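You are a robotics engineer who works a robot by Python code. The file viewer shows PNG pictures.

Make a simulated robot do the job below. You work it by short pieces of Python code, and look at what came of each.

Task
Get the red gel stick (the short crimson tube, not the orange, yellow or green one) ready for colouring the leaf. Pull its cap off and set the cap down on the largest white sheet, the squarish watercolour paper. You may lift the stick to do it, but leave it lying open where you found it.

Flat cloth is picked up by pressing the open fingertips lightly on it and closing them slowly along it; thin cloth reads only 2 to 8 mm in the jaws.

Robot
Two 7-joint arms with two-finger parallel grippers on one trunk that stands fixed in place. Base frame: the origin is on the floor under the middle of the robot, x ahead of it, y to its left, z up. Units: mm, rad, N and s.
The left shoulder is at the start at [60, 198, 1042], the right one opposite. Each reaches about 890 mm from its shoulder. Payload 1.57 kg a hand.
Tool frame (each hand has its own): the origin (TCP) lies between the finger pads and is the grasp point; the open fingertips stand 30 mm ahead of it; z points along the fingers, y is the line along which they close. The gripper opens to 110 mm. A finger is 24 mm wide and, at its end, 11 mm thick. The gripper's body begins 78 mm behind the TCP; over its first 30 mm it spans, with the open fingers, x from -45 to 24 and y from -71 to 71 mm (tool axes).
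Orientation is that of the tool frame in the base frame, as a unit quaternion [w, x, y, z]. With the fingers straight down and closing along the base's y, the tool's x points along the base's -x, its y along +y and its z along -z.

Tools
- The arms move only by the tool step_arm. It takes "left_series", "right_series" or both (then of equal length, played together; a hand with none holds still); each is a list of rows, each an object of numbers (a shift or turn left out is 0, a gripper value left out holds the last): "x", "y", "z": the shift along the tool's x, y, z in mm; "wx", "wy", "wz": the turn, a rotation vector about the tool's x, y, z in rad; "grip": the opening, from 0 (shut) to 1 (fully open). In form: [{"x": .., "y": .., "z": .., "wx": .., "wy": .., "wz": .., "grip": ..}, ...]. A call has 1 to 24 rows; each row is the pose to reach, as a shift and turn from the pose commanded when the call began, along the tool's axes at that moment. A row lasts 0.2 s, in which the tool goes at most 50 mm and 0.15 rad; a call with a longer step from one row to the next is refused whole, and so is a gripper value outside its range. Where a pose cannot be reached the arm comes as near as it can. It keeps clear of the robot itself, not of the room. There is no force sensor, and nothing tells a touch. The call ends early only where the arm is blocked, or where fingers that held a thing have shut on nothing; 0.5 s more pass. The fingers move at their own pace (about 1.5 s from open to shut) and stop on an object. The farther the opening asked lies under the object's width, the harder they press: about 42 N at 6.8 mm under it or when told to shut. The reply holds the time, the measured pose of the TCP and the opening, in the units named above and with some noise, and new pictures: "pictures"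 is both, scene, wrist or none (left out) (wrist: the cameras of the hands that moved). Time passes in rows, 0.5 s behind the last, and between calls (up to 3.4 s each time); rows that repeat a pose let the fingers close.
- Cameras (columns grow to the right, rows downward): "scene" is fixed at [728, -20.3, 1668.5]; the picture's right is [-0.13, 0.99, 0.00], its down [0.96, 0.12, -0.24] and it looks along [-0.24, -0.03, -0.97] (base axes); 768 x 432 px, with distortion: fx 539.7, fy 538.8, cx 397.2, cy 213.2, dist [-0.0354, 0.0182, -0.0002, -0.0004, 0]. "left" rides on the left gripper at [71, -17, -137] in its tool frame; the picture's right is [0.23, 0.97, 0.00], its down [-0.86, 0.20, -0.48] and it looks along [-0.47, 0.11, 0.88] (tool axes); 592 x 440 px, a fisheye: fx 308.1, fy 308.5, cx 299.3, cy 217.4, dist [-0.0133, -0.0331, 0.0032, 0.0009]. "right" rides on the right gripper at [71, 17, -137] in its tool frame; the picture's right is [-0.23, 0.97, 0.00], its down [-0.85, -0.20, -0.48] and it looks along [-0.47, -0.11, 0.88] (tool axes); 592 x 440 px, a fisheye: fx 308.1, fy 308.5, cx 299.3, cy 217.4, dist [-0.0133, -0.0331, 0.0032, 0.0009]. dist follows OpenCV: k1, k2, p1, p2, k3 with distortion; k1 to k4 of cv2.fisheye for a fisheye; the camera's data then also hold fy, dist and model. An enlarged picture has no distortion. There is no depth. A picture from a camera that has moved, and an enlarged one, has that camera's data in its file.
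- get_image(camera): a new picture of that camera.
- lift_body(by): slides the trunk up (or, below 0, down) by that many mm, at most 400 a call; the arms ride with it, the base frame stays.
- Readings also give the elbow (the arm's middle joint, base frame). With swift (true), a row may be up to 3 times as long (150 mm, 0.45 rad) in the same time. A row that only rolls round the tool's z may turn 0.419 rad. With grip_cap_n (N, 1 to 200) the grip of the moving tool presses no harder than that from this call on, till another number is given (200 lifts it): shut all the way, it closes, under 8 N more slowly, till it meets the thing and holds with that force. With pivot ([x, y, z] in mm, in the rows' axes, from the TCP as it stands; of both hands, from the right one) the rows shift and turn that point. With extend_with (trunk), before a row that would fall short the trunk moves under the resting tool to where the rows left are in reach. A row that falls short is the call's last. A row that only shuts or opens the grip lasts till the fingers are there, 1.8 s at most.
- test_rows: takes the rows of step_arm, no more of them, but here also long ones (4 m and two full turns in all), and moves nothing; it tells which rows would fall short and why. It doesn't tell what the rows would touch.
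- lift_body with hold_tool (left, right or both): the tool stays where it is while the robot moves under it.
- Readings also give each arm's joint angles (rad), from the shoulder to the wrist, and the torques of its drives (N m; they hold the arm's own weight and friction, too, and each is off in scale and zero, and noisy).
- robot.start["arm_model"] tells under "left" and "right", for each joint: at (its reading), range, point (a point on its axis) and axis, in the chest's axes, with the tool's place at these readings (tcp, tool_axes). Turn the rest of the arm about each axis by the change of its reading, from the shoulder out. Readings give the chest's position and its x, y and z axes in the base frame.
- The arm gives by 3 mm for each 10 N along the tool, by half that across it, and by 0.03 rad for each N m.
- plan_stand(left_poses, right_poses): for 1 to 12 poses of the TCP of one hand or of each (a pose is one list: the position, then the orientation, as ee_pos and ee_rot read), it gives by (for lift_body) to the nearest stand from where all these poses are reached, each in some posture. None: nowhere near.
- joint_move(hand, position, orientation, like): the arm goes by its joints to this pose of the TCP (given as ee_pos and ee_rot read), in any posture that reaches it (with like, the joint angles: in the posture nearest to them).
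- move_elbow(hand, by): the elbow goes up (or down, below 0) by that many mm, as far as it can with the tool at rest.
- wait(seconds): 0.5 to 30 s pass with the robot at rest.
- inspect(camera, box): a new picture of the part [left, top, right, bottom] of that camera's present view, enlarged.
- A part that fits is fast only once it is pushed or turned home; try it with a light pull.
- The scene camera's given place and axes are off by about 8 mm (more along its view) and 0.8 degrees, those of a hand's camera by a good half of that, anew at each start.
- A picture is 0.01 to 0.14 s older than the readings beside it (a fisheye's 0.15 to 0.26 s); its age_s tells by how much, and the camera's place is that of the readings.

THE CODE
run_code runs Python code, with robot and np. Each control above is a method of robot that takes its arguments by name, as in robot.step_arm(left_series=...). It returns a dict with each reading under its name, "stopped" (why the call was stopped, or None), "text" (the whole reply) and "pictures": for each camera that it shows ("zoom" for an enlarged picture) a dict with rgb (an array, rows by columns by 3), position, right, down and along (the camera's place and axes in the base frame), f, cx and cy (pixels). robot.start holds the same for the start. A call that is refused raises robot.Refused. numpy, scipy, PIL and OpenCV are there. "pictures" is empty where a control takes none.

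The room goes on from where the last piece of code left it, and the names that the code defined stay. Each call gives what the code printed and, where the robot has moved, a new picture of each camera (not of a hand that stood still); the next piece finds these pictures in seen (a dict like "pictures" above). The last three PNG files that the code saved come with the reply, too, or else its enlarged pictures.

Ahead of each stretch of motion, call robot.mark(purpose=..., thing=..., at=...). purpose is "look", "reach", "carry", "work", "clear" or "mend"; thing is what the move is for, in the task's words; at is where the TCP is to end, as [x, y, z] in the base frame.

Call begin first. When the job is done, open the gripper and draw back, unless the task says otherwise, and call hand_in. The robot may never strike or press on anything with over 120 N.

Request:
begin()

```text
The code runs in /workdir/runs/start0.
time_s: 0.0
left_ee_pos: [510.1, 159.8, 1063.7]
left_ee_rot: [-0.001, 0.0, 1.0, 0.0]
left_finger_gap: 109.9
left_joint angles: [-0.611, 0.346, -0.429, 1.489, -0.204, 1.41, 0.239]
left_joint torques: [-2.94, -8.62, 2.34, -8.31, 0.04, 0.07, 0.05]
left_elbow: [176.3, 233.3, 1327.4]
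right_ee_pos: [448.7, -320.8, 1034.4]
right_ee_rot: [-0.002, -0.001, 1.0, 0.0]
right_finger_gap: 110.1
right_joint angles: [0.517, 0.066, 0.454, 1.74, -0.389, 1.335, 0.026]
right_joint torques: [-2.97, -9.92, 4.33, -4.87, -0.06, 0.06, -0.01]
right_elbow: [112.5, -315.6, 1325.5]
trunk travel left (down, up): [-490.0, 100.0]
chest position: [2.6, -1.0, 1042.2]
chest axes: [[1.0, -0.0002, -0.0015], [0.0002, 1.0, 0.0004], [0.0015, -0.0004, 1.0]]
at 0 s; pictures: scene, right, left
```

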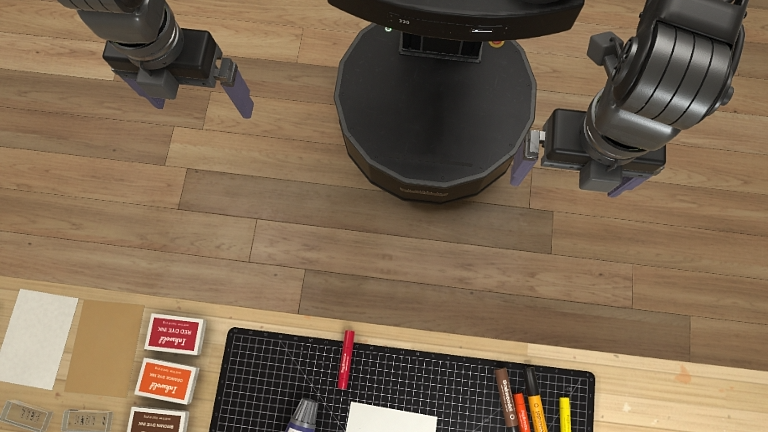

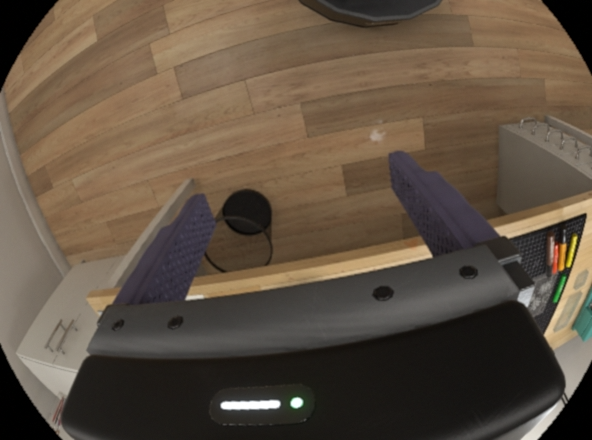

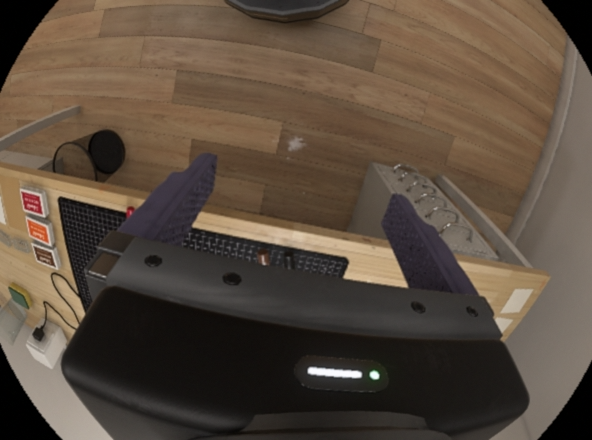

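```python
import json
print(robot.start.keys())
print(robot.start['arm_model'])
for k,v in robot.start['pictures'].items():
    print(k,{a:b for a,b in v.items() if a!='rgb'})
r=robot.inspect(camera='scene', box=[280,310,420,420]); z1=r['pictures']['zoom']; print({a:b for a,b in z1.items() if a!='rgb'}, z1['rgb'].shape)
r=robot.inspect(camera='scene', box=[0,216,384,432]); 
r=robot.inspect(camera='scene', box=[320,260,640,432]); 
```

```text
dict_keys(['stopped', 'text', 'time_s', 'left_ee_pos', 'left_ee_rot', 'left_finger_gap', 'left_joint angles', 'left_joint torques', 'left_elbow', 'right_ee_pos', 'right_ee_rot', 'right_finger_gap', 'right_joint angles', 'right_joint torques', 'right_elbow', 'trunk travel left (down, up)', 'chest position', 'chest axes', 'pictures', 'arm_model'])
{'left': {'at': [-0.61034, 0.3454, -0.42848, 1.48929, -0.20438, 1.4097, 0.23963], 'range': [[-2.25147, 2.25147], [-1.46608, 2.05949], [-2.56563, 2.56563], [0.03491, 2.56563], [-2.86234, 2.86234], [-1.41372, 1.41372], [-3.00197, 3.00197]], 'point': [[58.7, 143.8, -150.3], [58.5, 198.9, 0.2], [84.0, 211.9, 88.1], [177.4, 233.3, 284.6], [287.4, 214.0, 302.5], [505.9, 160.5, 266.4], [506.0, 160.5, 196.4]], 'axis': [[-0.0014, 0.3433, 0.9392], [0.5736, 0.7696, -0.2805], [-0.2761, -0.1407, -0.9508], [0.2014, 0.9588, -0.2004], [-0.9592, 0.2345, 0.1582], [0.2375, 0.9714, 0.0001], [-0.0022, 0.0005, 1.0]], 'slides': [False, False, False, False, False, False, False], 'tcp': [506.4, 160.4, 23.4], 'tool_axes': [[-1.0, 0.0002, -0.0022], [0.0002, 1.0, -0.0005], [0.0022, -0.0005, -1.0]]}, 'right': {'at': [0.51732, 0.06702, 0.45344, 1.73992, -0.38973, 1.33553, 0.02583], 'range': [[-2.25147, 2.25147], [-1.46608, 2.05949], [-2.56563, 2.56563], [0.03491, 2.56563], [-2.86234, 2.86234], [-1.41372, 1.41372], [-3.00197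, 3.00197]], 'point': [[58.7, -143.1, -150.2], [58.5, -198.0, 0.4], [63.7, -232.4, 86.0], [111.9, -314.2, 282.9], [224.2, -325.0, 290.6], [445.8, -319.3, 237.9], [445.9, -319.4, 167.9]], 'axis': [[0.0014, 0.3425, -0.9395], [0.4941, 0.8166, 0.2984], [0.0568, -0.3728, 0.9262], [0.0641, 0.9271, 0.3693], [0.9726, 0.0249, -0.2314], [-0.0257, 0.9997, -0.0005], [0.0018, -0.0004, -1.0]], 'slides': [False, False, False, False, False, False, False], 'tcp': [446.2, -319.4, -5.1], 'tool_axes': [[-1.0, 0.0001, -0.0018], [0.0001, 1.0, -0.0004], [0.0018, -0.0004, -1.0]]}}
scene {'position': array([ 728. ,  -20.3, 1668.5]), 'right': array([-0.1259,  0.992 ,  0.    ]), 'down': array([ 0.9627,  0.1222, -0.2416]), 'along': array([-0.2396, -0.0304, -0.9704]), 'f': 539.7, 'cx': 397.2, 'cy': 213.2, 'fy': 538.8, 'dist': array([-0.0354,  0.0182, -0.0002, -0.0004,  0.    ]), 'model': 'radial', 'age_s': 0.098}
right {'position': array([ 379. , -303.8, 1173.3]), 'right': array([0.2266, 0.974 , 0.0014]), 'down': array([ 0.8561, -0.1998,  0.4766]), 'along': array([ 0.4645, -0.1068, -0.8792]), 'f': 308.1, 'cx': 299.3, 'cy': 217.4, 'fy': 308.5, 'dist': array([-0.0133, -0.0331,  0.0032,  0.0009]), 'model': 'fisheye', 'age_s': 0.208}
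left {'position': array([ 438.7,  141.5, 1200.7]), 'right': array([-0.2278,  0.9737,  0.0012]), 'down': array([0.8557, 0.1997, 0.4774]), 'along': array([ 0.4646,  0.1098, -0.8787]), 'f': 308.1, 'cx': 299.3, 'cy': 217.4, 'fy': 308.5, 'dist': array([-0.0133, -0.0331,  0.0032,  0.0009]), 'model': 'fisheye', 'age_s': 0.192}
{'position': array([ 728. ,  -20.3, 1668.5]), 'right': array([-0.1259,  0.992 ,  0.    ]), 'down': array([ 0.9627,  0.1222, -0.2416]), 'along': array([-0.2396, -0.0304, -0.9704]), 'f': 2108.3, 'cx': 569.3, 'cy': -379.4, 'age_s': 0.098} (435, 768, 3)
at 0 s; pictures: 002_zoom.png, 003_zoom.png, 004_zoom.png
```

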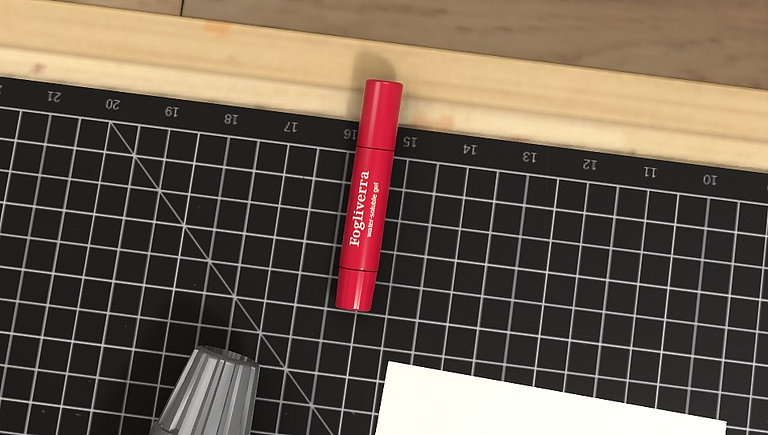

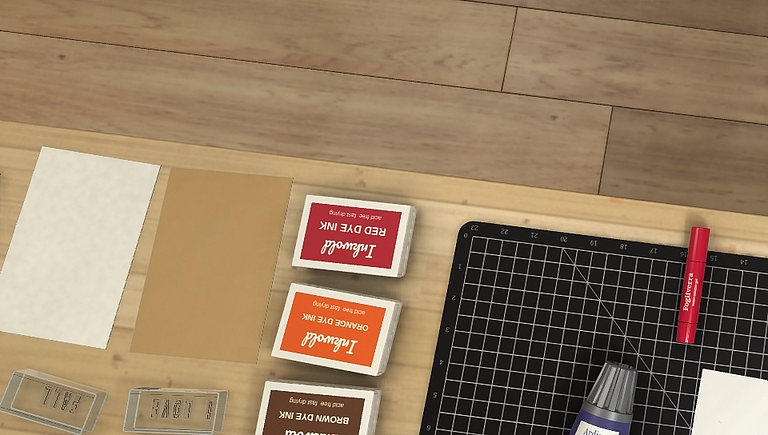

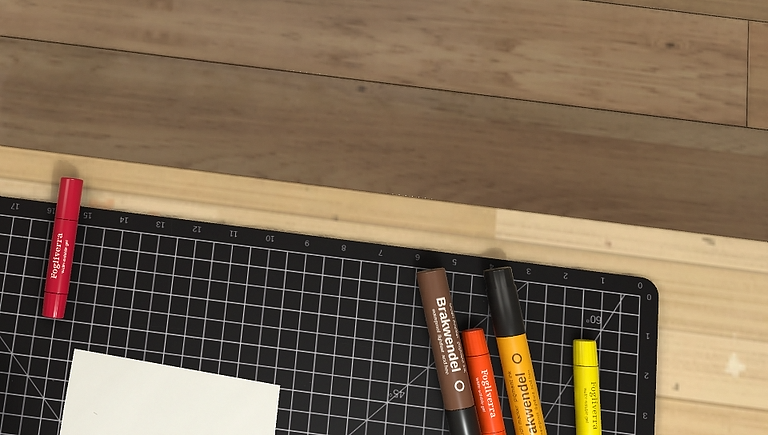

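```python
import cv2
from PIL import Image
from scipy.spatial.transform import Rotation as Rot
def ray(p,u,v):
    fx=p['f']; fy=p.get('fy',fx)
    K=np.array([[fx,0,p['cx']],[0,fy,p['cy']],[0,0,1.]])
    pt=np.array([[[u,v]]],dtype=float)
    m=p.get('model')
    if m=='fisheye': q=cv2.fisheye.undistortPoints(pt,K,np.array(p['dist']))[0,0]
    elif m=='radial': q=cv2.undistortPoints(pt,K,np.array(p['dist']))[0,0]
    else: q=[(u-p['cx'])/fx,(v-p['cy'])/fy]
    d=q[0]*np.array(p['right'])+q[1]*np.array(p['down'])+np.array(p['along'])
    return np.array(p['position']),d/np.linalg.norm(d)
def onz(p,u,v,z):
    o,d=ray(p,u,v); return o+d*(z-o[2])/d[2]
def proj(p,X):
    X=np.array(X,float)-p['position']
    c=np.array([X@p['right'],X@p['down'],X@p['along']])
    fx=p['f']; fy=p.get('fy',fx)
    K=np.array([[fx,0,p['cx']],[0,fy,p['cy']],[0,0,1.]])
    m=p.get('model')
    if m=='fisheye': return cv2.fisheye.projectPoints(c.reshape(1,1,3),np.zeros(3),np.zeros(3),K,np.array(p['dist']))[0][0,0]
    if m=='radial': return cv2.projectPoints(c.reshape(1,1,3),np.zeros(3),np.zeros(3),K,np.array(p['dist']))[0][0,0]
    return np.array([fx*c[0]/c[2]+p['cx'],fy*c[1]/c[2]+p['cy']])
def tri(rs):
    A=np.zeros((3,3));b=np.zeros(3)
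    for o,d in rs:
        M=np.eye(3)-np.outer(d,d);A+=M;b+=M@o
    X=np.linalg.solve(A,b)
    return X,[np.linalg.norm(np.cross(X-o,d)) for o,d in rs]
np.set_printoptions(precision=3,suppress=True)
for z in [700,730,750,770]:
    a=onz(z1,113,104,z);b=onz(z1,710,180,z);print(z,a,b,np.linalg.norm(a-b)/10)
zs=robot.inspect(camera='scene', box=[310,322,382,394])['pictures']['zoom']
zl=robot.inspect(camera='left', box=[0,160,200,320])['pictures']['zoom']
zr=robot.inspect(camera='right', box=[472,190,592,350])['pictures']['zoom']
```

```text
700 [ 735.912 -225.255  700.   ] [734.959  43.573 700.   ] 26.88300782123727
730 [ 735.667 -218.907  730.   ] [734.743  41.594 730.   ] 26.050286876852017
750 [ 735.504 -214.674  750.   ] [734.6    40.275 750.   ] 25.495139580595183
770 [ 735.341 -210.442  770.   ] [734.456  38.956 770.   ] 24.93999228433835
at 0 s; pictures: 005_zoom.png, 006_zoom.png, 007_zoom.png
```

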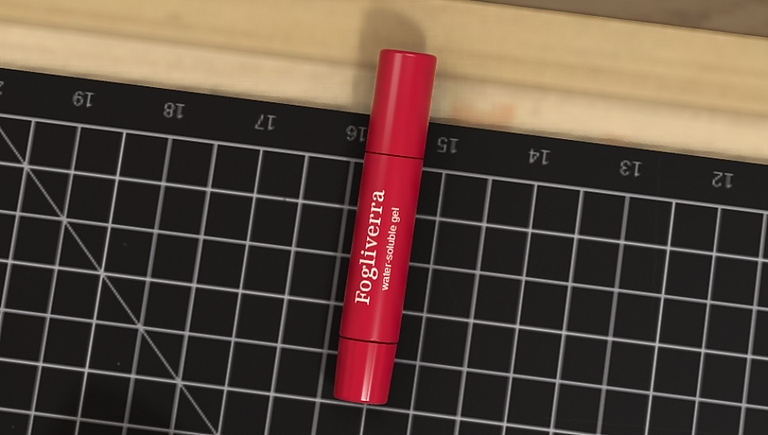

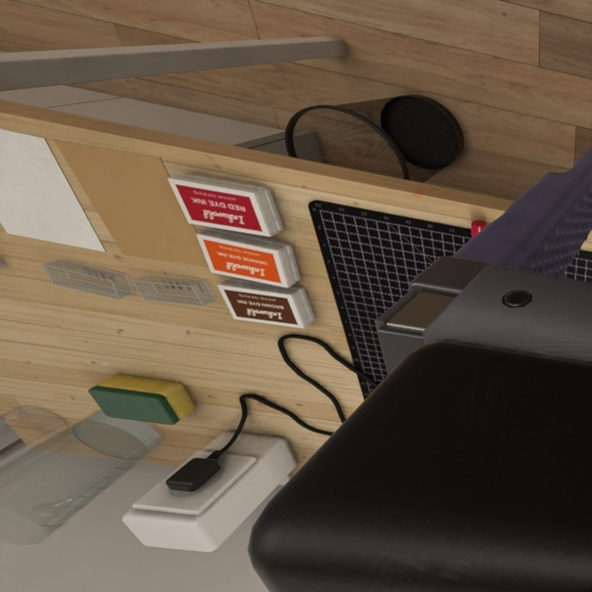

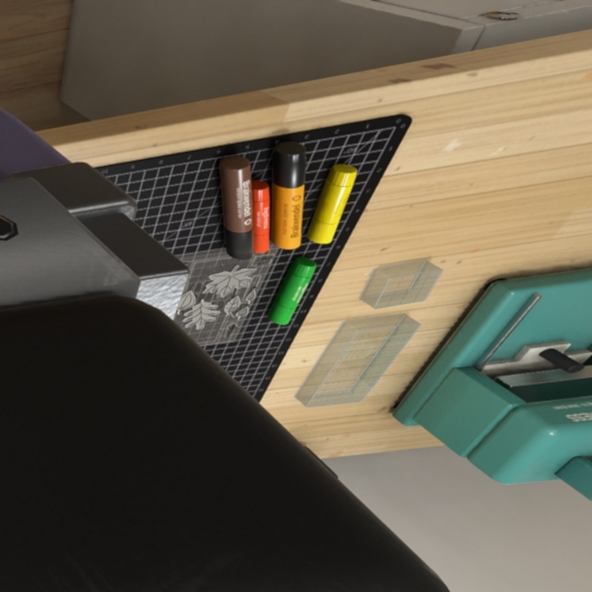

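```python
S=robot.start['pictures']
# mat corners
print(tri([ray(S['scene'],229.5,327),ray(zl,309,200)]))
print(tri([ray(S['scene'],595,372),ray(zr,411,116)]))
print(tri([ray(zs,409,52),ray(zl,479,222)]))
for z in [760]:
    for n,(u,v) in dict(capend=(408.5,52),seam=(394.5,155),seam2=(369,341),end=(360.5,404),l=(365,152),r=(424,158),l2=(340,337),r2=(399,344),lc=(380,52),rc=(437,57),le=(333,398),re=(388,403)).items():
        print(n,onz(zs,u,v,z))
print('paper',onz(S['scene'],351,402,753),onz(S['scene'],437,416,753),onz(S['scene'],345,431,753),onz(S['scene'],437,431,753))
print('glue', onz(S['scene'],310,399,770),onz(S['scene'],300,431,770))
print('other paper',[onz(S['scene'],u,v,750) for u,v in [(21,290),(79,298),(53,390)]])
print('table edge', onz(z1,384,45,750))
print('pens',onz(S['scene'],495,368,760))
```

```text
(array([ 733.814, -296.494,  761.97 ]), [np.float64(3.288025769492321), np.float64(3.288025769492402)])
(array([730.457, 298.143, 770.619]), [np.float64(3.3995885700131794), np.float64(3.3995885700131834)])
(array([713.233, -97.74 , 771.157]), [np.float64(2.3117981905380565), np.float64(2.311798190538026)])
capend [ 711.722 -100.765  760.   ]
seam [ 739.426 -100.518  760.   ]
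seam2 [ 788.424 -100.14   760.   ]
end [804.721 -99.978 760.   ]
l [ 739.654 -108.636  760.   ]
r [739.198 -92.404 760.   ]
l2 [ 788.388 -108.055  760.   ]
r2 [788.172 -92.001 760.   ]
lc [ 712.71 -108.55  760.  ]
rc [712.065 -92.785 760.   ]
le [ 804.132 -107.536  760.   ]
re [803.538 -92.693 760.   ]
paper [823.48  -83.299 753.   ] [827.403  56.799 753.   ] [868.553 -86.389 753.   ] [850.068  59.315 753.   ]
glue [ 825.545 -147.343  770.   ] [ 875.028 -155.156  770.   ]
other paper [array([ 717.413, -671.814,  750.   ]), array([ 717.598, -568.233,  750.   ]), array([ 869.592, -571.595,  750.   ])]
table edge [ 696.684 -104.115  750.   ]
pens [741.315 141.651 760.   ]
at 0 s; pictures: none, as the robot has not moved
```

```python
f1=robot.inspect(camera='scene', box=[200,50,272,122])['pictures']['zoom']
f2=robot.inspect(camera='right', box=[370,135,510,275])['pictures']['zoom']
f3=robot.inspect(camera='right', box=[100,175,240,315])['pictures']['zoom']
```

```text
at 0 s; pictures: 008_zoom.png, 009_zoom.png, 010_zoom.png
```

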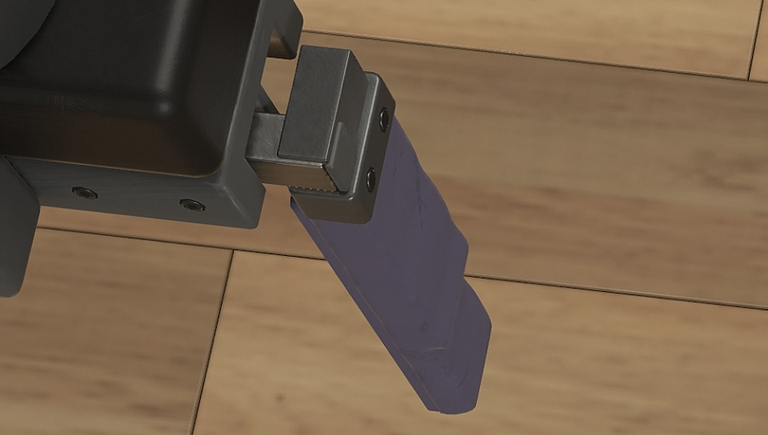

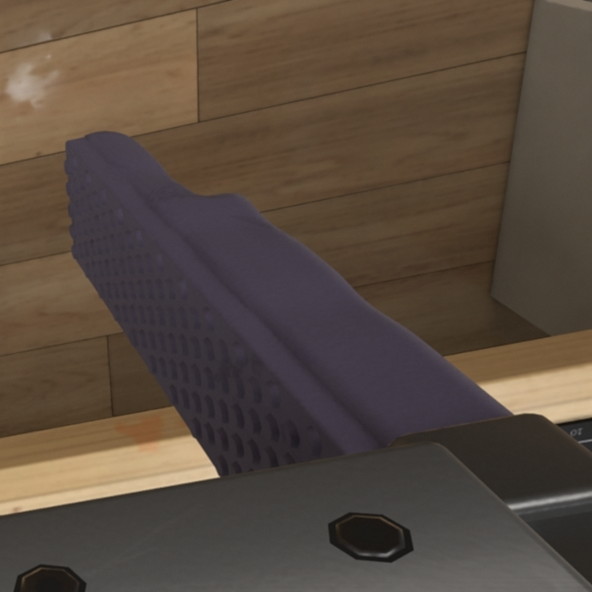

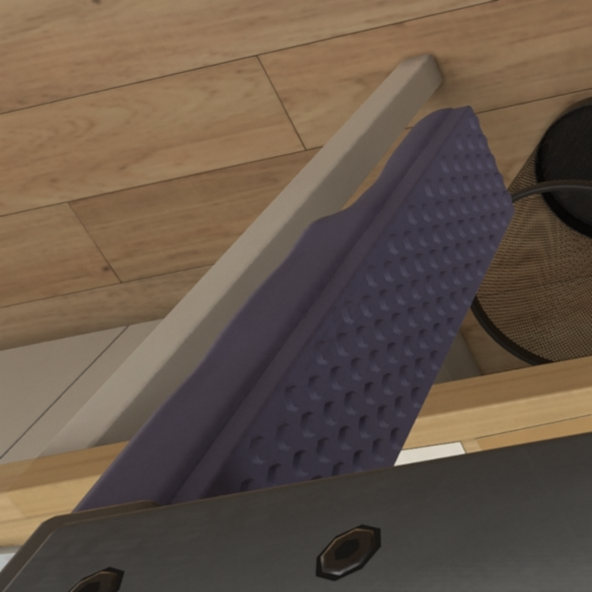

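```python
def Rq(q): return Rot.from_quat([q[1],q[2],q[3],q[0]]).as_matrix()
def qR(R):
    q=Rot.from_matrix(R).as_quat(); return [float(q[3]),float(q[0]),float(q[1]),float(q[2])]
st=robot.start
def pose(r,h): return np.array(r[h+'_ee_pos'],float),Rq(r[h+'_ee_rot'])
def toolray(p,u,v,P):
    o,d=ray(p,u,v); return P[1].T@(o-P[0]),P[1].T@d
PR=pose(st,'right');PL=pose(st,'left')
for p,u,v,y in [(f2,67,142,55),(f2,72,252,55),(f2,220,472,55),(f2,335,455,55),(f3,470,106,-55),(f3,513,205,-55),(f3,394,466,-55),(f3,205,495,-55)]:
    o,d=toolray(p,u,v,PR); print(o+d*(y-o[1])/d[1], o+d*(30-o[2])/d[2])
AM=st['arm_model']
def fk(h,q):
    m=AM[h]; R=np.eye(3); t=np.zeros(3); pts=[]
    for i in range(7):
        a=np.array(m['axis'][i]);a/=np.linalg.norm(a); p=np.array(m['point'][i])
        pts.append(R@p+t)
        Ri=Rot.from_rotvec(a*(q[i]-m['at'][i])).as_matrix()
        t=R@(p-Ri@p)+t; R=R@Ri
    return R@np.array(m['tcp'])+t, R@np.array(m['tool_axes']).T, np.array(pts)
for h in ['left','right']:
    q=list(AM[h]['at'])
    for e in [0.035,0.2,0.4,0.6]:
        q[3]=e; p,R,pts=fk(h,q); print(h,e,np.linalg.norm(pts[5]-pts[1]),np.linalg.norm(p-pts[5]))
def Rtilt(t,yaw=0):
    t=np.radians(t)
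    R=np.array([[-np.cos(t),0,np.sin(t)],[0,1,0],[-np.sin(t),0,-np.cos(t)]])
    return Rot.from_euler('z',yaw,degrees=True).as_matrix()@R
for t in [12,15,18,20,22,25,30]:
    R=Rtilt(t); p=np.array([772,-100,762])-R[:,2]*28
    print(t,robot.plan_stand(right_poses=[list(map(float,p))+qR(R)])['text'])
for t in [40,45,50,55]:
    R=Rtilt(t,-12); p=np.array([862,15,762])-R[:,2]*25-R[:,0]*7
    print('L',t,robot.plan_stand(left_poses=[list(map(float,p))+qR(R)])['text'])
```

```text
[12.824 55.    20.877] [ 9.541 57.166 30.   ]
[-9.92  55.    24.638] [-12.552  56.243  30.   ]
[-11.239  55.    -42.649] [-72.902  83.659  30.   ]
[ 10.232  55.    -68.486] [-74.008 108.164  30.   ]
[ 12.208 -55.     24.944] [ 10.415 -57.23   30.   ]
[ -9.636 -55.     25.347] [-11.902 -57.047  30.   ]
[-10.866 -55.    -42.722] [ -72.356 -109.706   30.   ]
[ 12.103 -55.    -69.063] [ -70.667 -157.741   30.   ]
left 0.035 644.264569254392 243.00053497883485
left 0.2 647.0851782951127 243.00053497883493
left 0.4 644.6133905163432 243.00053497883493
left 0.6 635.7120830994645 243.00053497883493
right 0.035 644.1784708278783 243.00034979398686
right 0.2 647.0087186758303 243.00034979398689
right 0.4 644.5493561985121 243.0003497939869
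right 0.6 635.661169967492 243.00034979398697
12 by: None
15 by: None
18 by: None
20 by: None
22 by: None
25 by: 0.0
30 by: 0.0
L 40 by: None
L 45 by: None
L 50 by: None
L 55 by: -100.0
at 0 s; pictures: scene
```

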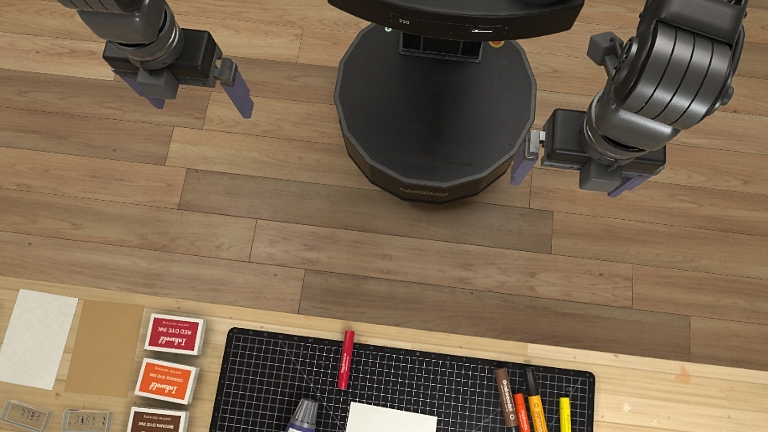

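```python
from scipy.spatial.transform import Slerp
from scipy.optimize import least_squares
cmd={'left':(PL[0].copy(),PL[1].copy()),'right':(PR[0].copy(),PR[1].copy())}
def row(P0,P,grip=None):
    d=P0[1].T@(P[0]-P0[0]); w=Rot.from_matrix(P0[1].T@P[1]).as_rotvec()
    r=dict(x=float(d[0]),y=float(d[1]),z=float(d[2]),wx=float(w[0]),wy=float(w[1]),wz=float(w[2]))
    if grip is not None: r['grip']=float(grip)
    return r
for t in [18,20,22,25]:
    R=Rtilt(t); p=np.array([772,-100,762])-R[:,2]*28
    print(t,np.linalg.norm(p-243*R[:,2]-[61,-199,1042]),robot.test_rows(right_series=[row(cmd['right'],(p,R))])['text'])
for t in [45,48,50,52,55]:
    R=Rtilt(t,-12); p=np.array([862,15,762])-R[:,2]*25-R[:,0]*7
    print('L',t,p-243*R[:,2],np.linalg.norm((p-243*R[:,2]-[61,198,1042])[:2]),robot.test_rows(left_series=[row(cmd['left'],(p,R))])['text'])
```

```text
18 635.4110922078154 every row is in reach
20 626.7006314000843 every row is in reach
22 618.1378747326536 every row is in reach
25 605.6077209369103 every row is in reach
L 45 [681.478  53.371 956.454] 637.1111229511932 every row is in reach
L 48 [671.771  55.434 946.529] 627.1890230867288 every row is in reach
L 50 [665.588  56.749 939.629] 620.8687856321005 every row is in reach
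L 52 [659.644  58.012 932.513] 614.7931681723629 every row is in reach
L 55 [651.192  59.809 921.453] 606.1545080934799 every row is in reach
at 0 s; pictures: scene
```

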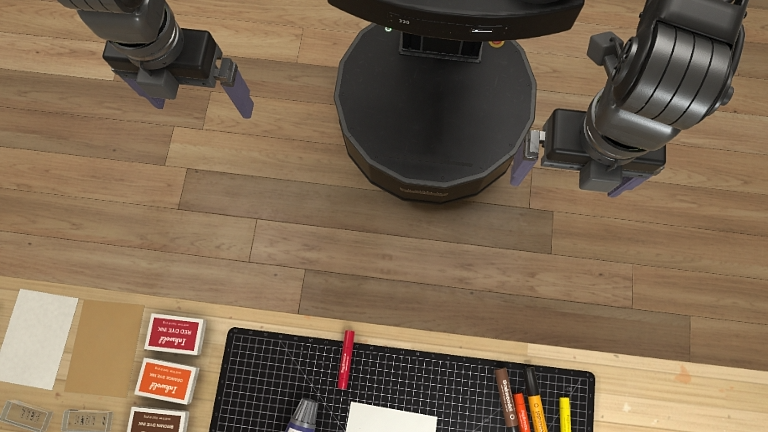

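```python
def ease(s): return 0.5-0.5*np.cos(np.pi*s)
def interp(P0,P1,s,ctrl=None,piv=np.zeros(3)):
    R=P0[1]@Rot.from_rotvec(Rot.from_matrix(P0[1].T@P1[1]).as_rotvec()*s).as_matrix()
    pts=[P0[0]+P0[1]@piv]+[np.array(c,float) for c in (ctrl or [])]+[P1[0]+P1[1]@piv]
    while len(pts)>1: pts=[a*(1-s)+b*s for a,b in zip(pts[:-1],pts[1:])]
    return pts[0]-R@piv,R
def path(P0,P1,n,ctrl=None,piv=np.zeros(3)):
    return [interp(P0,P1,ease((i+1)/n),ctrl,piv) for i in range(n)]
def steps(P0,Ps):
    L=[P0]+Ps
    return max(np.linalg.norm(b[0]-a[0]) for a,b in zip(L[:-1],L[1:])),max(Rot.from_matrix(a[1].T@b[1]).magnitude() for a,b in zip(L[:-1],L[1:]))
def series(h,Ps,g=None):
    if g is None or np.isscalar(g): g=[g]*len(Ps)
    return [row(cmd[h],P,gi) for P,gi in zip(Ps,g)]
def go(left=None,right=None,gl=None,gr=None,test=False,**kw):
    a={}
    if left: a['left_series']=series('left',left,gl)
    if right: a['right_series']=series('right',right,gr)
    if test:
        for h,Ps in (('left',left),('right',right)):
            if Ps: print(h,'max step',steps(cmd[h],Ps))
        print(robot.test_rows(**a)['text']); return
    r=robot.step_arm(**a,**kw)
    print(r['text'])
    for h,Ps in (('left',left),('right',right)):
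        if Ps:
            cmd[h]=Ps[-1]; M=pose(r,h)
            print(h,'err',M[0]-cmd[h][0],Rot.from_matrix(M[1]@cmd[h][1].T).as_rotvec())
    return r
RR=Rtilt(20)
CORNER=np.array([12.,0,30])
gR=np.array([762,-100,756.])-RR@CORNER
P1=(gR-RR[:,2]*130,RR)
print(gR,P1[0])
Ps=path(cmd['right'],P1,14,ctrl=[[640,-120,1020]])
go(right=Ps,test=True)
robot.mark(purpose='reach',thing='red gel stick',at=[float(v) for v in gR])
r1=go(right=Ps,gr=list(np.linspace(0.95,0.42,14)))
```

```text
[ 763.016 -100.     788.295] [ 718.553 -100.     910.455]
right max step (np.float64(44.990455331743846), 0.03928289448083713)
every row is in reach
time_s: 3.8
left_ee_pos: [509.3, 160.9, 1064.2]
left_ee_rot: [-0.001, 0.0, 1.0, 0.0]
left_finger_gap: 109.9
left_joint angles: [-0.611, 0.344, -0.429, 1.491, -0.206, 1.412, 0.239]
left_joint torques: [-2.88, -8.62, 2.41, -8.26, 0.03, 0.08, 0.07]
left_elbow: [177.6, 232.5, 1325.9]
right_ee_pos: [720.1, -98.5, 912.4]
right_ee_rot: [0.173, 0.0, 0.985, 0.0]
right_finger_gap: 46.9
right_joint angles: [-0.005, 0.953, 0.414, 1.058, -0.878, 1.04, 0.559]
right_joint torques: [-6.7, -17.69, 5.77, -4.15, -0.21, -0.35, 0.03]
right_elbow: [328.8, -235.9, 1188.0]
right joints allow a turn about the tool's z of: [3.142, -3.665]
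trunk travel left (down, up): [-490.0, 100.0]
chest position: [2.4, -0.5, 1041.3]
chest axes: [[1.0, 0.0, -0.0022], [0.0, 1.0, -0.0001], [0.0022, 0.0001, 1.0]]
right err [1.547 1.5   1.945] [-0.     0.001  0.   ]
at 4 s; pictures: scene, right
```

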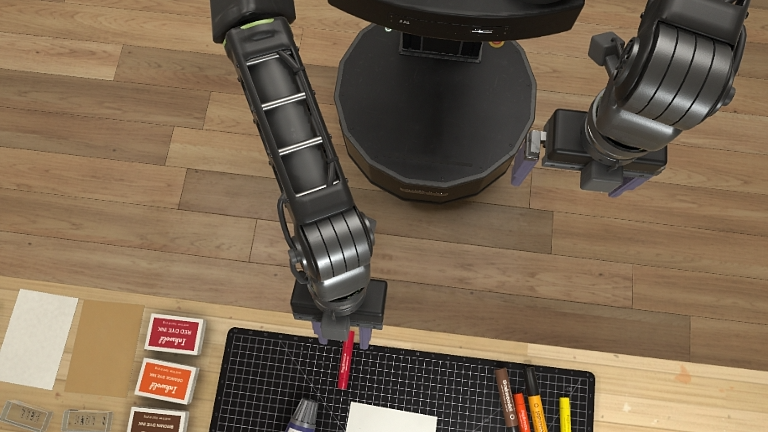

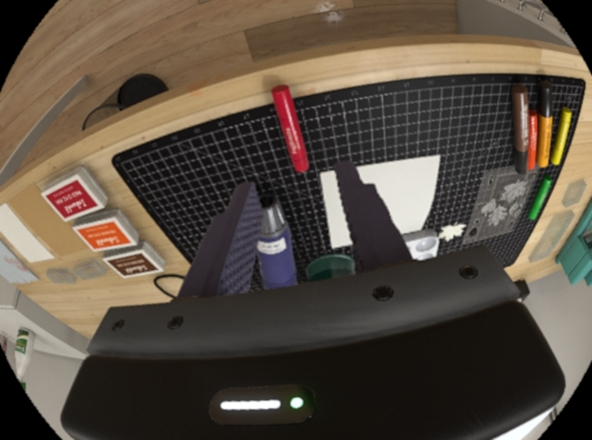

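```python
def avgpose(h,n=8):
    rs=[robot.get_image(camera=h) for _ in range(n)]
    return rs
g=robot.get_image(camera='right'); print(g.keys(), g['text'])
A_full=g['pictures']['right']
for i in range(4):
    g=robot.get_image(camera='right'); print(g['pictures']['right']['position'],g['pictures']['right']['along'])
A1=robot.inspect(camera='right', box=[230,70,360,200])['pictures']['zoom']
A2=robot.inspect(camera='right', box=[290,120,480,310])['pictures']['zoom']
A3=robot.inspect(camera='scene', box=[290,300,400,400])['pictures']['zoom']
print({a:b for a,b in A1.items() if a!='rgb'})
```

```text
dict_keys(['stopped', 'text', 'taken', 'pictures']) taken
[ 606.7  -81.4 1017.1] [ 0.737 -0.106 -0.668]
[ 606.7  -81.4 1017.1] [ 0.737 -0.106 -0.668]
[ 606.7  -81.4 1017.1] [ 0.737 -0.106 -0.668]
[ 606.7  -81.4 1017.1] [ 0.737 -0.106 -0.668]
{'position': array([ 606.7,  -81.4, 1017.1]), 'right': array([0.212, 0.974, 0.079]), 'down': array([ 0.642, -0.199,  0.74 ]), 'along': array([ 0.737, -0.106, -0.668]), 'f': 1245.4, 'cx': 315.9, 'cy': 661.9, 'age_s': 0.216}
at 4 s; pictures: 041_zoom.png, 042_zoom.png, 043_zoom.png
```

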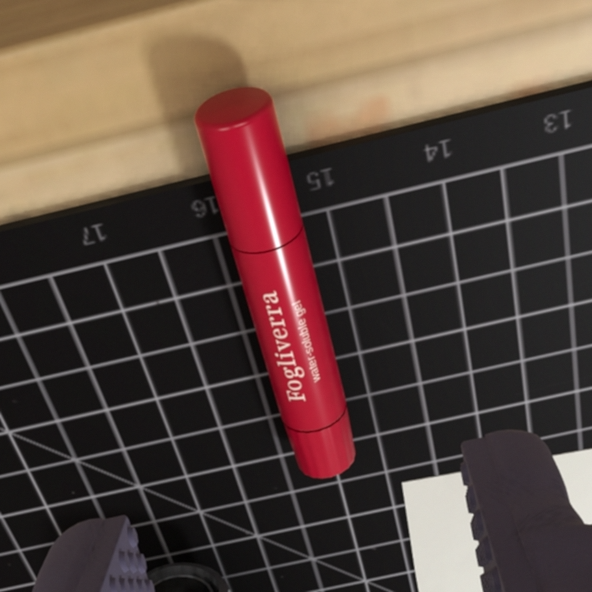

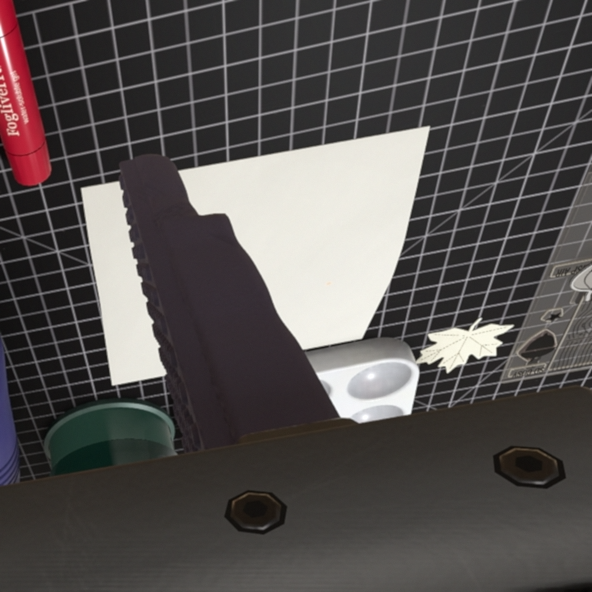

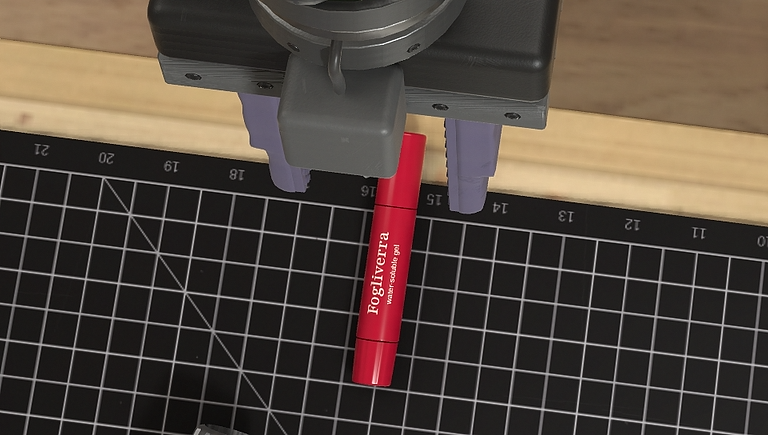

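```python
from scipy import ndimage as ndi
G=12.7
def projN(p,X):
    X=np.asarray(X,float).reshape(-1,3)-p['position']
    c=X@np.array([p['right'],p['down'],p['along']]).T
    fx=p['f']; fy=p.get('fy',fx)
    K=np.array([[fx,0,p['cx']],[0,fy,p['cy']],[0,0,1.]])
    m=p.get('model')
    if m=='fisheye': return cv2.fisheye.projectPoints(c.reshape(-1,1,3),np.zeros(3),np.zeros(3),K,np.array(p['dist']))[0][:,0]
    if m=='radial': return cv2.projectPoints(c.reshape(-1,1,3),np.zeros(3),np.zeros(3),K,np.array(p['dist']))[0][:,0]
    return np.c_[fx*c[:,0]/c[:,2]+p['cx'],fy*c[:,1]/c[:,2]+p['cy']]
def camR(p):
    M=np.array([p['right'],p['down'],p['along']]).T
    U,_,Vt=np.linalg.svd(M); return U@Vt
def withpose(p,pos,R):
    q=dict(p); q['position']=np.array(pos,float); q['right'],q['down'],q['along']=R[:,0],R[:,1],R[:,2]; return q
def fitpose(p,X,uv,prior=0):
    R0=camR(p)
    def mk(x): return withpose(p,p['position']+x[:3],Rot.from_rotvec(x[3:]/1000).as_matrix()@R0)
    f=lambda x: np.r_[(projN(mk(x),X)-uv).ravel(),prior*x]
    s=least_squares(f,np.zeros(6),loss='soft_l1',f_scale=0.5)
    return mk(s.x),np.linalg.norm(projN(mk(s.x),X)-uv,axis=1)
def gridpts(p,half=4.5,res=0.2,imax=25):
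    gray=p['rgb'].astype(np.float32).mean(2); H,W=gray.shape
    a=np.arange(-half,half+1e-6,res); gx,gy=np.meshgrid(a,a,indexing='ij')
    Xs=[];U=[]
    for i in range(1,imax):
        for j in range(-5,40):
            c=np.array([i*G,j*G,0]); 
            if (c-p['position'])@p['along']<10: continue
            u=projN(p,c)[0]
            if not(0<u[0]<W and 0<u[1]<H): continue
            uv=projN(p,np.c_[gx.ravel()+c[0],gy.ravel()+c[1],np.zeros(gx.size)])
            if uv.min()<0 or uv[:,0].max()>W-1 or uv[:,1].max()>H-1: continue
            im=ndi.map_coordinates(gray,[uv[:,1],uv[:,0]],order=1).reshape(gx.shape)
            off=[]
            for ax in (1,0):
                pr=np.percentile(im,25,axis=ax); k=pr.argmax(); base=np.median(pr)
                if pr[k]-base<18 or base>75 or k<5 or k>len(a)-6: break
                pr=im.mean(ax); base=np.median(pr)
                w=np.clip(pr-(base+0.3*(pr[k]-base)),0,None)
                if w[np.abs(a-a[k])>1.6].sum()>0: break
                off.append((w*a).sum()/w.sum())
            if len(off)==2:
                Xs.append(c);U.append(projN(p,c+[off[0],off[1],0])[0])
    return np.array(Xs),np.array(U)
def register(p,O,Rm=np.eye(3),init=None,it=3):
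    q=withpose(p,Rm.T@(p['position']-O),Rm.T@camR(p))
    if init is not None: q,_=fitpose(q,np.array(init[0],float),np.array(init[1],float),prior=0.05)
    for k in range(it):
        X,U=gridpts(q); q,e=fitpose(q,X,U)
    keep=e<max(3*np.median(e),0.5)
    q['X']=X[keep];q['U']=U[keep]
    Rm2=camR(p)@camR(q).T; O2=p['position']-Rm2@q['position']
    print(len(X),'med err',np.median(e),'cam in mat',q['position'],'mat origin',O2,'rot deg',np.degrees(Rot.from_matrix(Rm2).as_rotvec()))
    return q
O=onz(z1,110,122,753); print(O)
mz1=register(z1,O); mzs=register(zs,O); mA3=register(A3,O); mS=register(S['scene'],O)
ini=([[0,6*G,0],[0,7*G,0],[0,8*G,0],[0,10*G,0],[0,12*G,0],[0,14*G,0]],[(107,263),(160,250),(215,237),(328,210),(443,182),(561,153)])
print([onz(A1,*u,753) for u in ini[1]])
mA1=register(A1,onz(A1,215,237,753)-[0,8*G,0],init=ini)
```

```text
[ 742.945 -213.979  753.   ]
158 med err 0.11413529767874075 cam in mat [-11.954 194.042 914.086] mat origin [ 742.338 -213.971  754.37 ] rot deg [ 0.02  -0.099  0.236]
63 med err 0.1920175208312617 cam in mat [-12.551 196.07  914.014] mat origin [ 742.42  -213.906  753.989] rot deg [ 0.151 -0.065  0.246]
110 med err 0.1273550562812381 cam in mat [-12.454 193.272 914.205] mat origin [ 742.333 -213.956  754.404] rot deg [-0.027 -0.068  0.234]
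66 med err 0.1568718510673629 cam in mat [-17.718 193.063 913.429] mat origin [ 742.001 -214.444  755.236] rot deg [-0.072  0.284  0.238]
[array([ 749.245, -140.567,  753.   ]), array([ 749.228, -127.821,  753.   ]), array([ 749.327, -114.754,  753.   ]), array([749.459, -88.265, 753.   ]), array([749.469, -61.802, 753.   ]), array([749.416, -35.186, 753.   ])]
57 med err 0.18126430493016452 cam in mat [-138.559  134.818  252.204] mat origin [ 742.972 -215.028  763.023] rot deg [ 0.324  0.464 -0.101]
at 4 s; pictures: none, as the robot has not moved
```

```python
A4=robot.inspect(camera='right', box=[300,140,380,220])['pictures']['zoom']
A5=robot.inspect(camera='right', box=[210,160,290,240])['pictures']['zoom']
A6=robot.inspect(camera='scene', box=[305,305,380,365])['pictures']['zoom']
```

```text
at 4 s; pictures: 044_zoom.png, 045_zoom.png, 046_zoom.png
```

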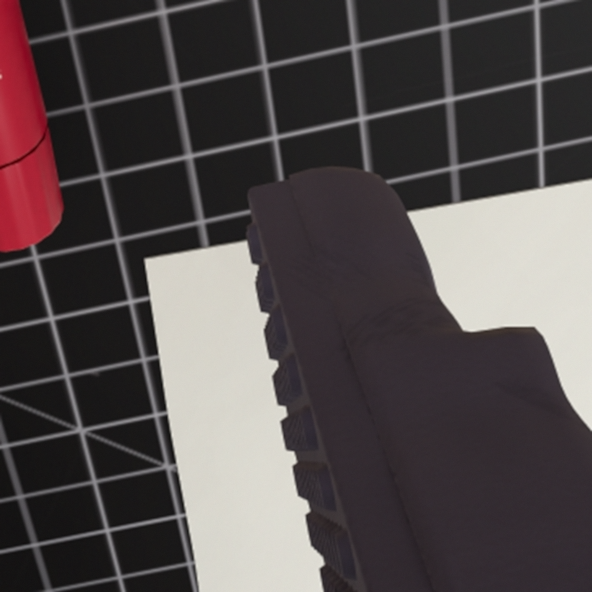

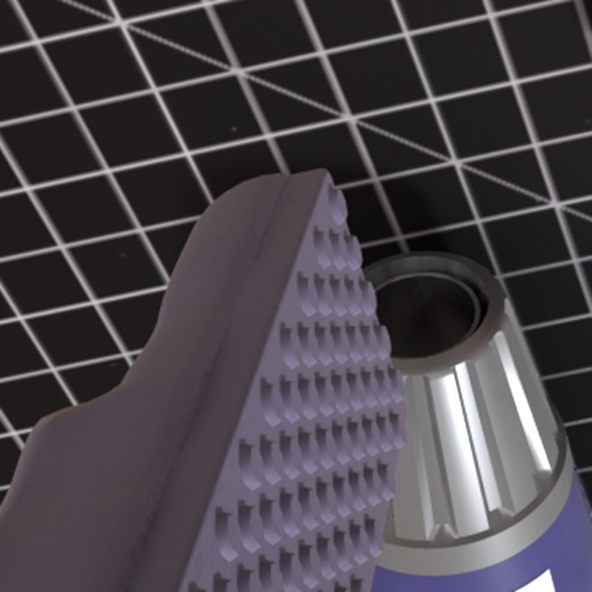

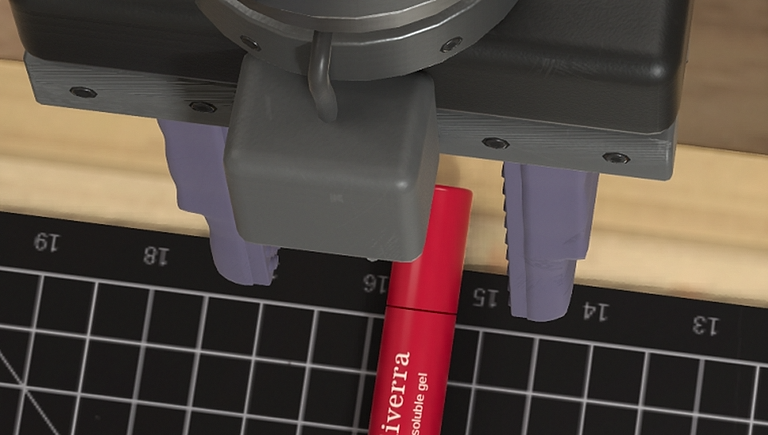

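```python
PA=pose(r1,'right')
def nomcam(p,P): return P[1].T@(p['position']-P[0]),P[1].T@camR(p)
print(nomcam(A1,PA),nomcam(S['right'],PR))
cR0=nomcam(A1,PA)
def camdir(p,u,v):
    o,d=ray(p,u,v); return camR(p).T@d
print([np.allclose(p['along'],S['right']['along'],atol=2e-3) for p in (f2,f3)],[np.allclose(p['along'],A_full['along'],atol=2e-3) for p in (A1,A2,A4,A5)])
obsR=[(f2,67,142,1,1,110.1),(f3,470,106,-1,1,110.1),(A4,249,190,1,1,46.9),(A5,328,169,-1,1,46.9),(f2,73,252,1,-1,110.1),(f3,512,205,-1,-1,110.1)]
def fres(x,obs,c0):
    pos=c0[0]+x[:3]; R=Rot.from_rotvec(x[3:6]/1000).as_matrix()@c0[1]
    out=[]
    for p,u,v,sy,sx,gap in obs:
        X=np.array([sx*x[6],sy*(gap/2+x[7]),x[8]])
        d=R@camdir(p,u,v); out+=list(np.cross(X-pos,d)/(0.15 if sx>0 else 0.6))
    return np.r_[out,x[:3]/3,x[3:6]/5,(x[6]-11.3)/0.7,(x[7]-0.8)/0.6,(x[8]-29.7)/0.5]
s=least_squares(fres,[0,0,0,0,0,0,11.3,.8,29.7],args=(obsR,cR0)); print(s.x,s.fun, np.sqrt(np.diag(np.linalg.inv(s.jac.T@s.jac))))
xR=s.x
pos=PA[0]+PA[1]@(cR0[0]+xR[:3]); Rc=PA[1]@Rot.from_rotvec(xR[3:6]/1000).as_matrix()@cR0[1]
Rm=Rc@camR(mA1).T; print('mat',pos-Rm@mA1['position'],np.degrees(Rot.from_matrix(Rm).as_rotvec()), 'level-only z',pos[2]-mA1['position'][2])
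# stick in mat frame
print('seam top',tri([ray(mzs,394.5,155),ray(mA1,270,251)]))
print('seam2 top',tri([ray(mzs,369,342),ray(mA1,319,430)]))
print('cap end top',tri([ray(mzs,408.5,52),ray(mA1,238,123)]))
for uv in [(365,152),(424,158),(340,337),(399,344),(380,52),(437,57)]: print(onz(mzs,*uv,8))
for uv in [(232,247),(302,229),(286,425),(347,410),(196,118),(272,99)]: print(onz(mA1,*uv,8))
mA2=withpose(A2,mA1['position'],camR(mA1))
print('paper',[onz(mA2,*uv,0) for uv in [(81,188),(429,126),(362,339),(112,385),(405,253)]])
```

```text
(array([  70.936,   17.1  , -137.076]), array([[-0.226, -0.856, -0.465],
       [ 0.974, -0.199, -0.106],
       [-0.002, -0.477,  0.879]])) (array([  70.221,   17.14 , -138.62 ]), array([[-0.229, -0.854, -0.468],
       [ 0.974, -0.202, -0.108],
       [-0.002, -0.48 ,  0.877]]))
[True, True] [True, True, True, True]
[-1.92  -0.499  2.814  1.8   -0.791 -3.633 10.86   0.449 29.622] [-0.586 -0.359 -0.123  0.108  0.087  0.077  0.435  0.16   0.147 -0.15
  0.015 -0.05   0.72   0.287  0.283 -0.187  0.173 -0.015 -0.64  -0.166
  0.938  0.36  -0.158 -0.727 -0.629 -0.584 -0.156] [0.877 0.798 0.914 4.103 4.779 2.099 0.227 0.188 0.494]
mat [ 746.312 -215.888  761.532] [0.155 0.419 0.059] level-only z 762.9041594356522
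seam top (array([ -2.653, 114.166,  16.348]), [np.float64(0.19996308164892743), np.float64(0.19996308164892138)])
seam2 top (array([ 46.073, 114.309,  15.577]), [np.float64(0.19391022772619593), np.float64(0.193910227726262)])
cap end top (array([-30.048, 114.266,  15.727]), [np.float64(0.08384004769837808), np.float64(0.08384004769834515)])
[ -2.369 105.507   8.   ]
[ -2.755 121.704   8.   ]
[ 46.242 105.882   8.   ]
[ 46.092 121.9     8.   ]
[-29.245 105.705   8.   ]
[-29.821 121.438   8.   ]
[ -0.801 105.564   8.   ]
[ -1.106 121.038   8.   ]
[ 48.363 105.983   8.   ]
[ 47.914 121.268   8.   ]
[-29.489 105.915   8.   ]
[-29.486 121.345   8.   ]
paper [array([ 80.925, 130.368,   0.   ]), array([ 87.205, 270.421,   0.   ]), array([223.692, 257.87 ,   0.   ]), array([223.359, 124.59 ,   0.   ]), array([161.458, 271.34 ,   0.   ])]
at 4 s; pictures: none, as the robot has not moved
```

```python
cmd['right']=(PA[0].copy(),RR)
CORNER=np.array([11.5,0,30])
gR=np.array([765.3,-101.9,762.7])-RR@CORNER
P2=(gR-RR[:,2]*22,RR)
robot.mark(purpose='reach',thing='red gel stick',at=[float(v) for v in gR])
r2=go(right=path(cmd['right'],P2,7),gr=list(np.linspace(0.41,0.34,7)))
B1=robot.inspect(camera='right', box=[210,80,380,250])['pictures']['zoom']
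B_full=robot.get_image(camera='right')['pictures']['right']
B2=robot.inspect(camera='right', box=[250,125,340,215])['pictures']['zoom']
```

```text
time_s: 5.8
left_ee_pos: [509.2, 160.9, 1064.2]
left_ee_rot: [-0.001, 0.0, 1.0, 0.0]
left_finger_gap: 109.9
left_joint angles: [-0.611, 0.342, -0.429, 1.491, -0.206, 1.412, 0.241]
left_joint torques: [-2.8, -8.14, 2.43, -8.62, 0.06, 0.08, 0.05]
left_elbow: [177.6, 232.5, 1325.9]
right_ee_pos: [757.8, -103.9, 816.8]
right_ee_rot: [0.173, 0.001, 0.985, 0.0]
right_finger_gap: 36.4
right_joint angles: [0.0, 1.218, 0.363, 0.81, -0.885, 0.963, 0.476]
right_joint torques: [-8.05, -18.64, 5.41, -4.21, -0.07, -0.23, -0.08]
right_elbow: [360.7, -210.9, 1117.3]
right joints allow a turn about the tool's z of: [2.618, -3.491]
trunk travel left (down, up): [-490.0, 100.0]
chest position: [2.6, -0.5, 1041.3]
chest axes: [[1.0, 0.0, -0.0024], [0.0, 1.0, -0.0001], [0.0024, 0.0001, 1.0]]
right err [-0.521 -2.     1.303] [ 0.     0.001 -0.002]
at 6 s; pictures: scene, right, 048_zoom.png, 050_zoom.png
```

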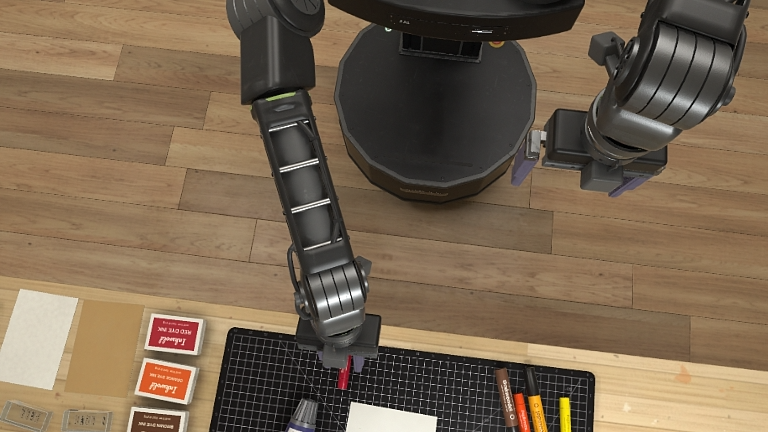

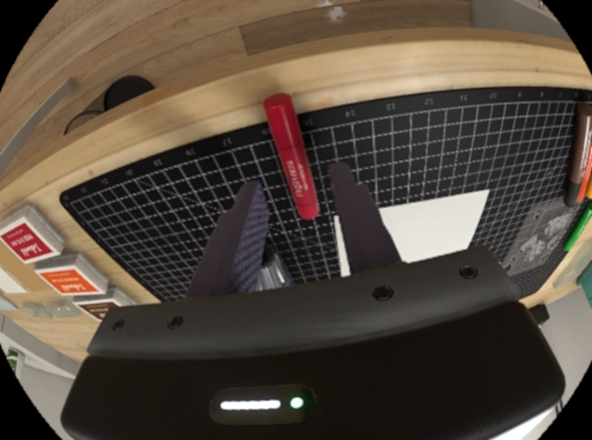

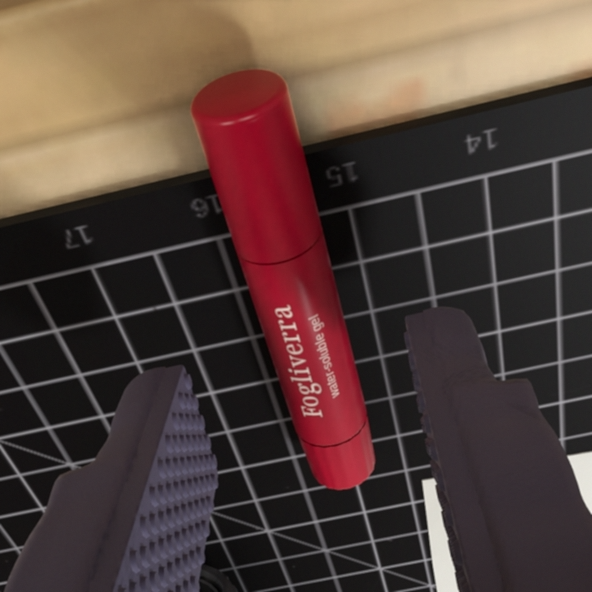

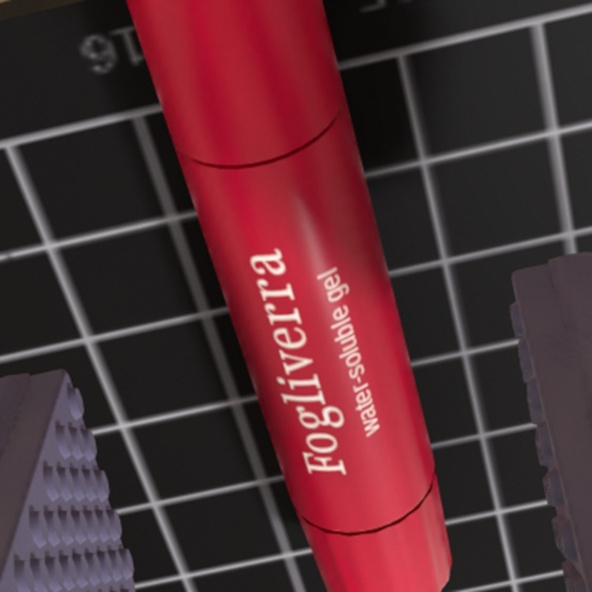

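```python
PB=pose(r2,'right')
ini=([[0,5*G,0],[0,6*G,0],[0,7*G,0],[0,8*G,0],[0,10*G,0],[0,11*G,0],[0,12*G,0],[0,13*G,0]],[(31,281),(93,267),(156,253),(220,239),(351,208),(418,193),(486,177),(555,161)])
mB1=register(B1,onz(B1,220,239,763)-[0,8*G,0],init=ini)
def refine(p,m):
    q=withpose(p,m['position'],camR(m))
    for k in range(2):
        X,U=gridpts(q); q,e=fitpose(q,X,U)
    print(len(X),np.median(e),q['position']); return q
mBf=refine(B_full,mB1); mAf=refine(A_full,mA1)
def toolinmat(m,c0,x):
    cp=c0[0]+x[:3]; cr=Rot.from_rotvec(x[3:6]/1000).as_matrix()@c0[1]
    R=camR(m)@cr.T; return m['position']-R@cp,R
obsR+= [(B2,512,273,1,1,36.4),(B2,66,370,-1,1,36.4)]
s=least_squares(fres,xR,args=(obsR,cR0)); xR=s.x; print(xR,np.abs(s.fun).max())
for m,P in ((mA1,PA),(mAf,PA),(mB1,PB),(mBf,PB)):
    T=toolinmat(m,cR0,xR); print('tcp in mat',T[0],'corner',T[0]+T[1]@CORNER,'base-mat',P[0]-T[0],np.degrees(Rot.from_matrix(P[1]@T[1].T).as_rotvec()))
def fkb(r,h):
    p,R,_=fk(h,r[h+'_joint angles']); C=np.array(r['chest axes']).T
    return np.array(r['chest position'])+C@p
print(fkb(r1,'right'),fkb(r2,'right'),fkb(st,'right'))
```

```text
41 med err 0.21241294297729268 cam in mat [-102.491  129.614  157.068] mat origin [ 744.858 -217.754  762.629] rot deg [ 0.275  0.384 -0.167]
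46 0.08692880019515331 [-102.646  129.913  157.037]
Traceback (most recent call last):
  File "code13", line 8, in refine
    X,U=gridpts(q); q,e=fitpose(q,X,U)
                        ~~~~~~~^^^^^^^
  File "code9", line 22, in fitpose
    s=least_squares(f,np.zeros(6),loss='soft_l1',f_scale=0.5)
  File "code9", line 21, in <lambda>
    f=lambda x: np.r_[(projN(mk(x),X)-uv).ravel(),prior*x]
                       ~~~~~^^^^^^^^^
  File "code9", line 10, in projN
    if m=='fisheye': return cv2.fisheye.projectPoints(c.reshape(-1,1,3),np.zeros(3),np.zeros(3),K,np.array(p['dist']))[0][:,0]
                            ~~~~~~~~~~~~~~~~~~~~~~~~~~~~~~~~~~~~~~~~~~~~~~~~~~~~~~~~~~~~~~~~~~~~~~~~~~~~~~~~~~~~~~~~~~~~~^^^^^
TypeError: 'NoneType' object is not subscriptable
at 6 s; pictures: none, as the robot has not moved
```

```python
def toolinmat(m,c0,x):
    cp=c0[0]+x[:3]; cr=Rot.from_rotvec(x[3:6]/1000).as_matrix()@c0[1]
    R=camR(m)@cr.T; return m['position']-R@cp,R
obsR+= [(B2,512,273,1,1,36.4),(B2,66,370,-1,1,36.4)]
s=least_squares(fres,xR,args=(obsR,cR0)); xR=s.x; print(xR,np.abs(s.fun).max())
for m,P in ((mA1,PA),(mB1,PB),(mBf,PB)):
    T=toolinmat(m,cR0,xR); print('tcp in mat',T[0],'corner',T[0]+T[1]@CORNER,'base-mat',P[0]-T[0],np.degrees(Rot.from_matrix(P[1]@T[1].T).as_rotvec()))
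def fkb(r,h):
    p,R,_=fk(h,r[h+'_joint angles']); C=np.array(r['chest axes']).T
    return np.array(r['chest position'])+C@p
print(fkb(r1,'right'),fkb(r2,'right'),fkb(st,'right'))
```

```text
[-0.193  0.197 -1.36   2.927 -0.602 -3.178 11.105  1.891 29.738] 5.491900103874675
tcp in mat [-24.088 117.305 147.048] corner [-24.436 117.247 114.921] base-mat [ 744.188 -215.805  765.352] [0.104 0.43  0.013]
tcp in mat [ 12.02  112.111  51.954] corner [ 11.691 112.099  19.827] base-mat [ 745.78  -216.011  764.846] [ 0.043  0.464 -0.03 ]
tcp in mat [ 12.171 112.384  52.26 ] corner [ 11.935 112.364  20.133] base-mat [ 745.629 -216.284  764.54 ] [ 0.056  0.63  -0.029]
[719.134 -98.673 913.439] [ 756.658 -103.949  817.921] [ 448.901 -320.103 1036.782]
at 6 s; pictures: none, as the robot has not moved
```

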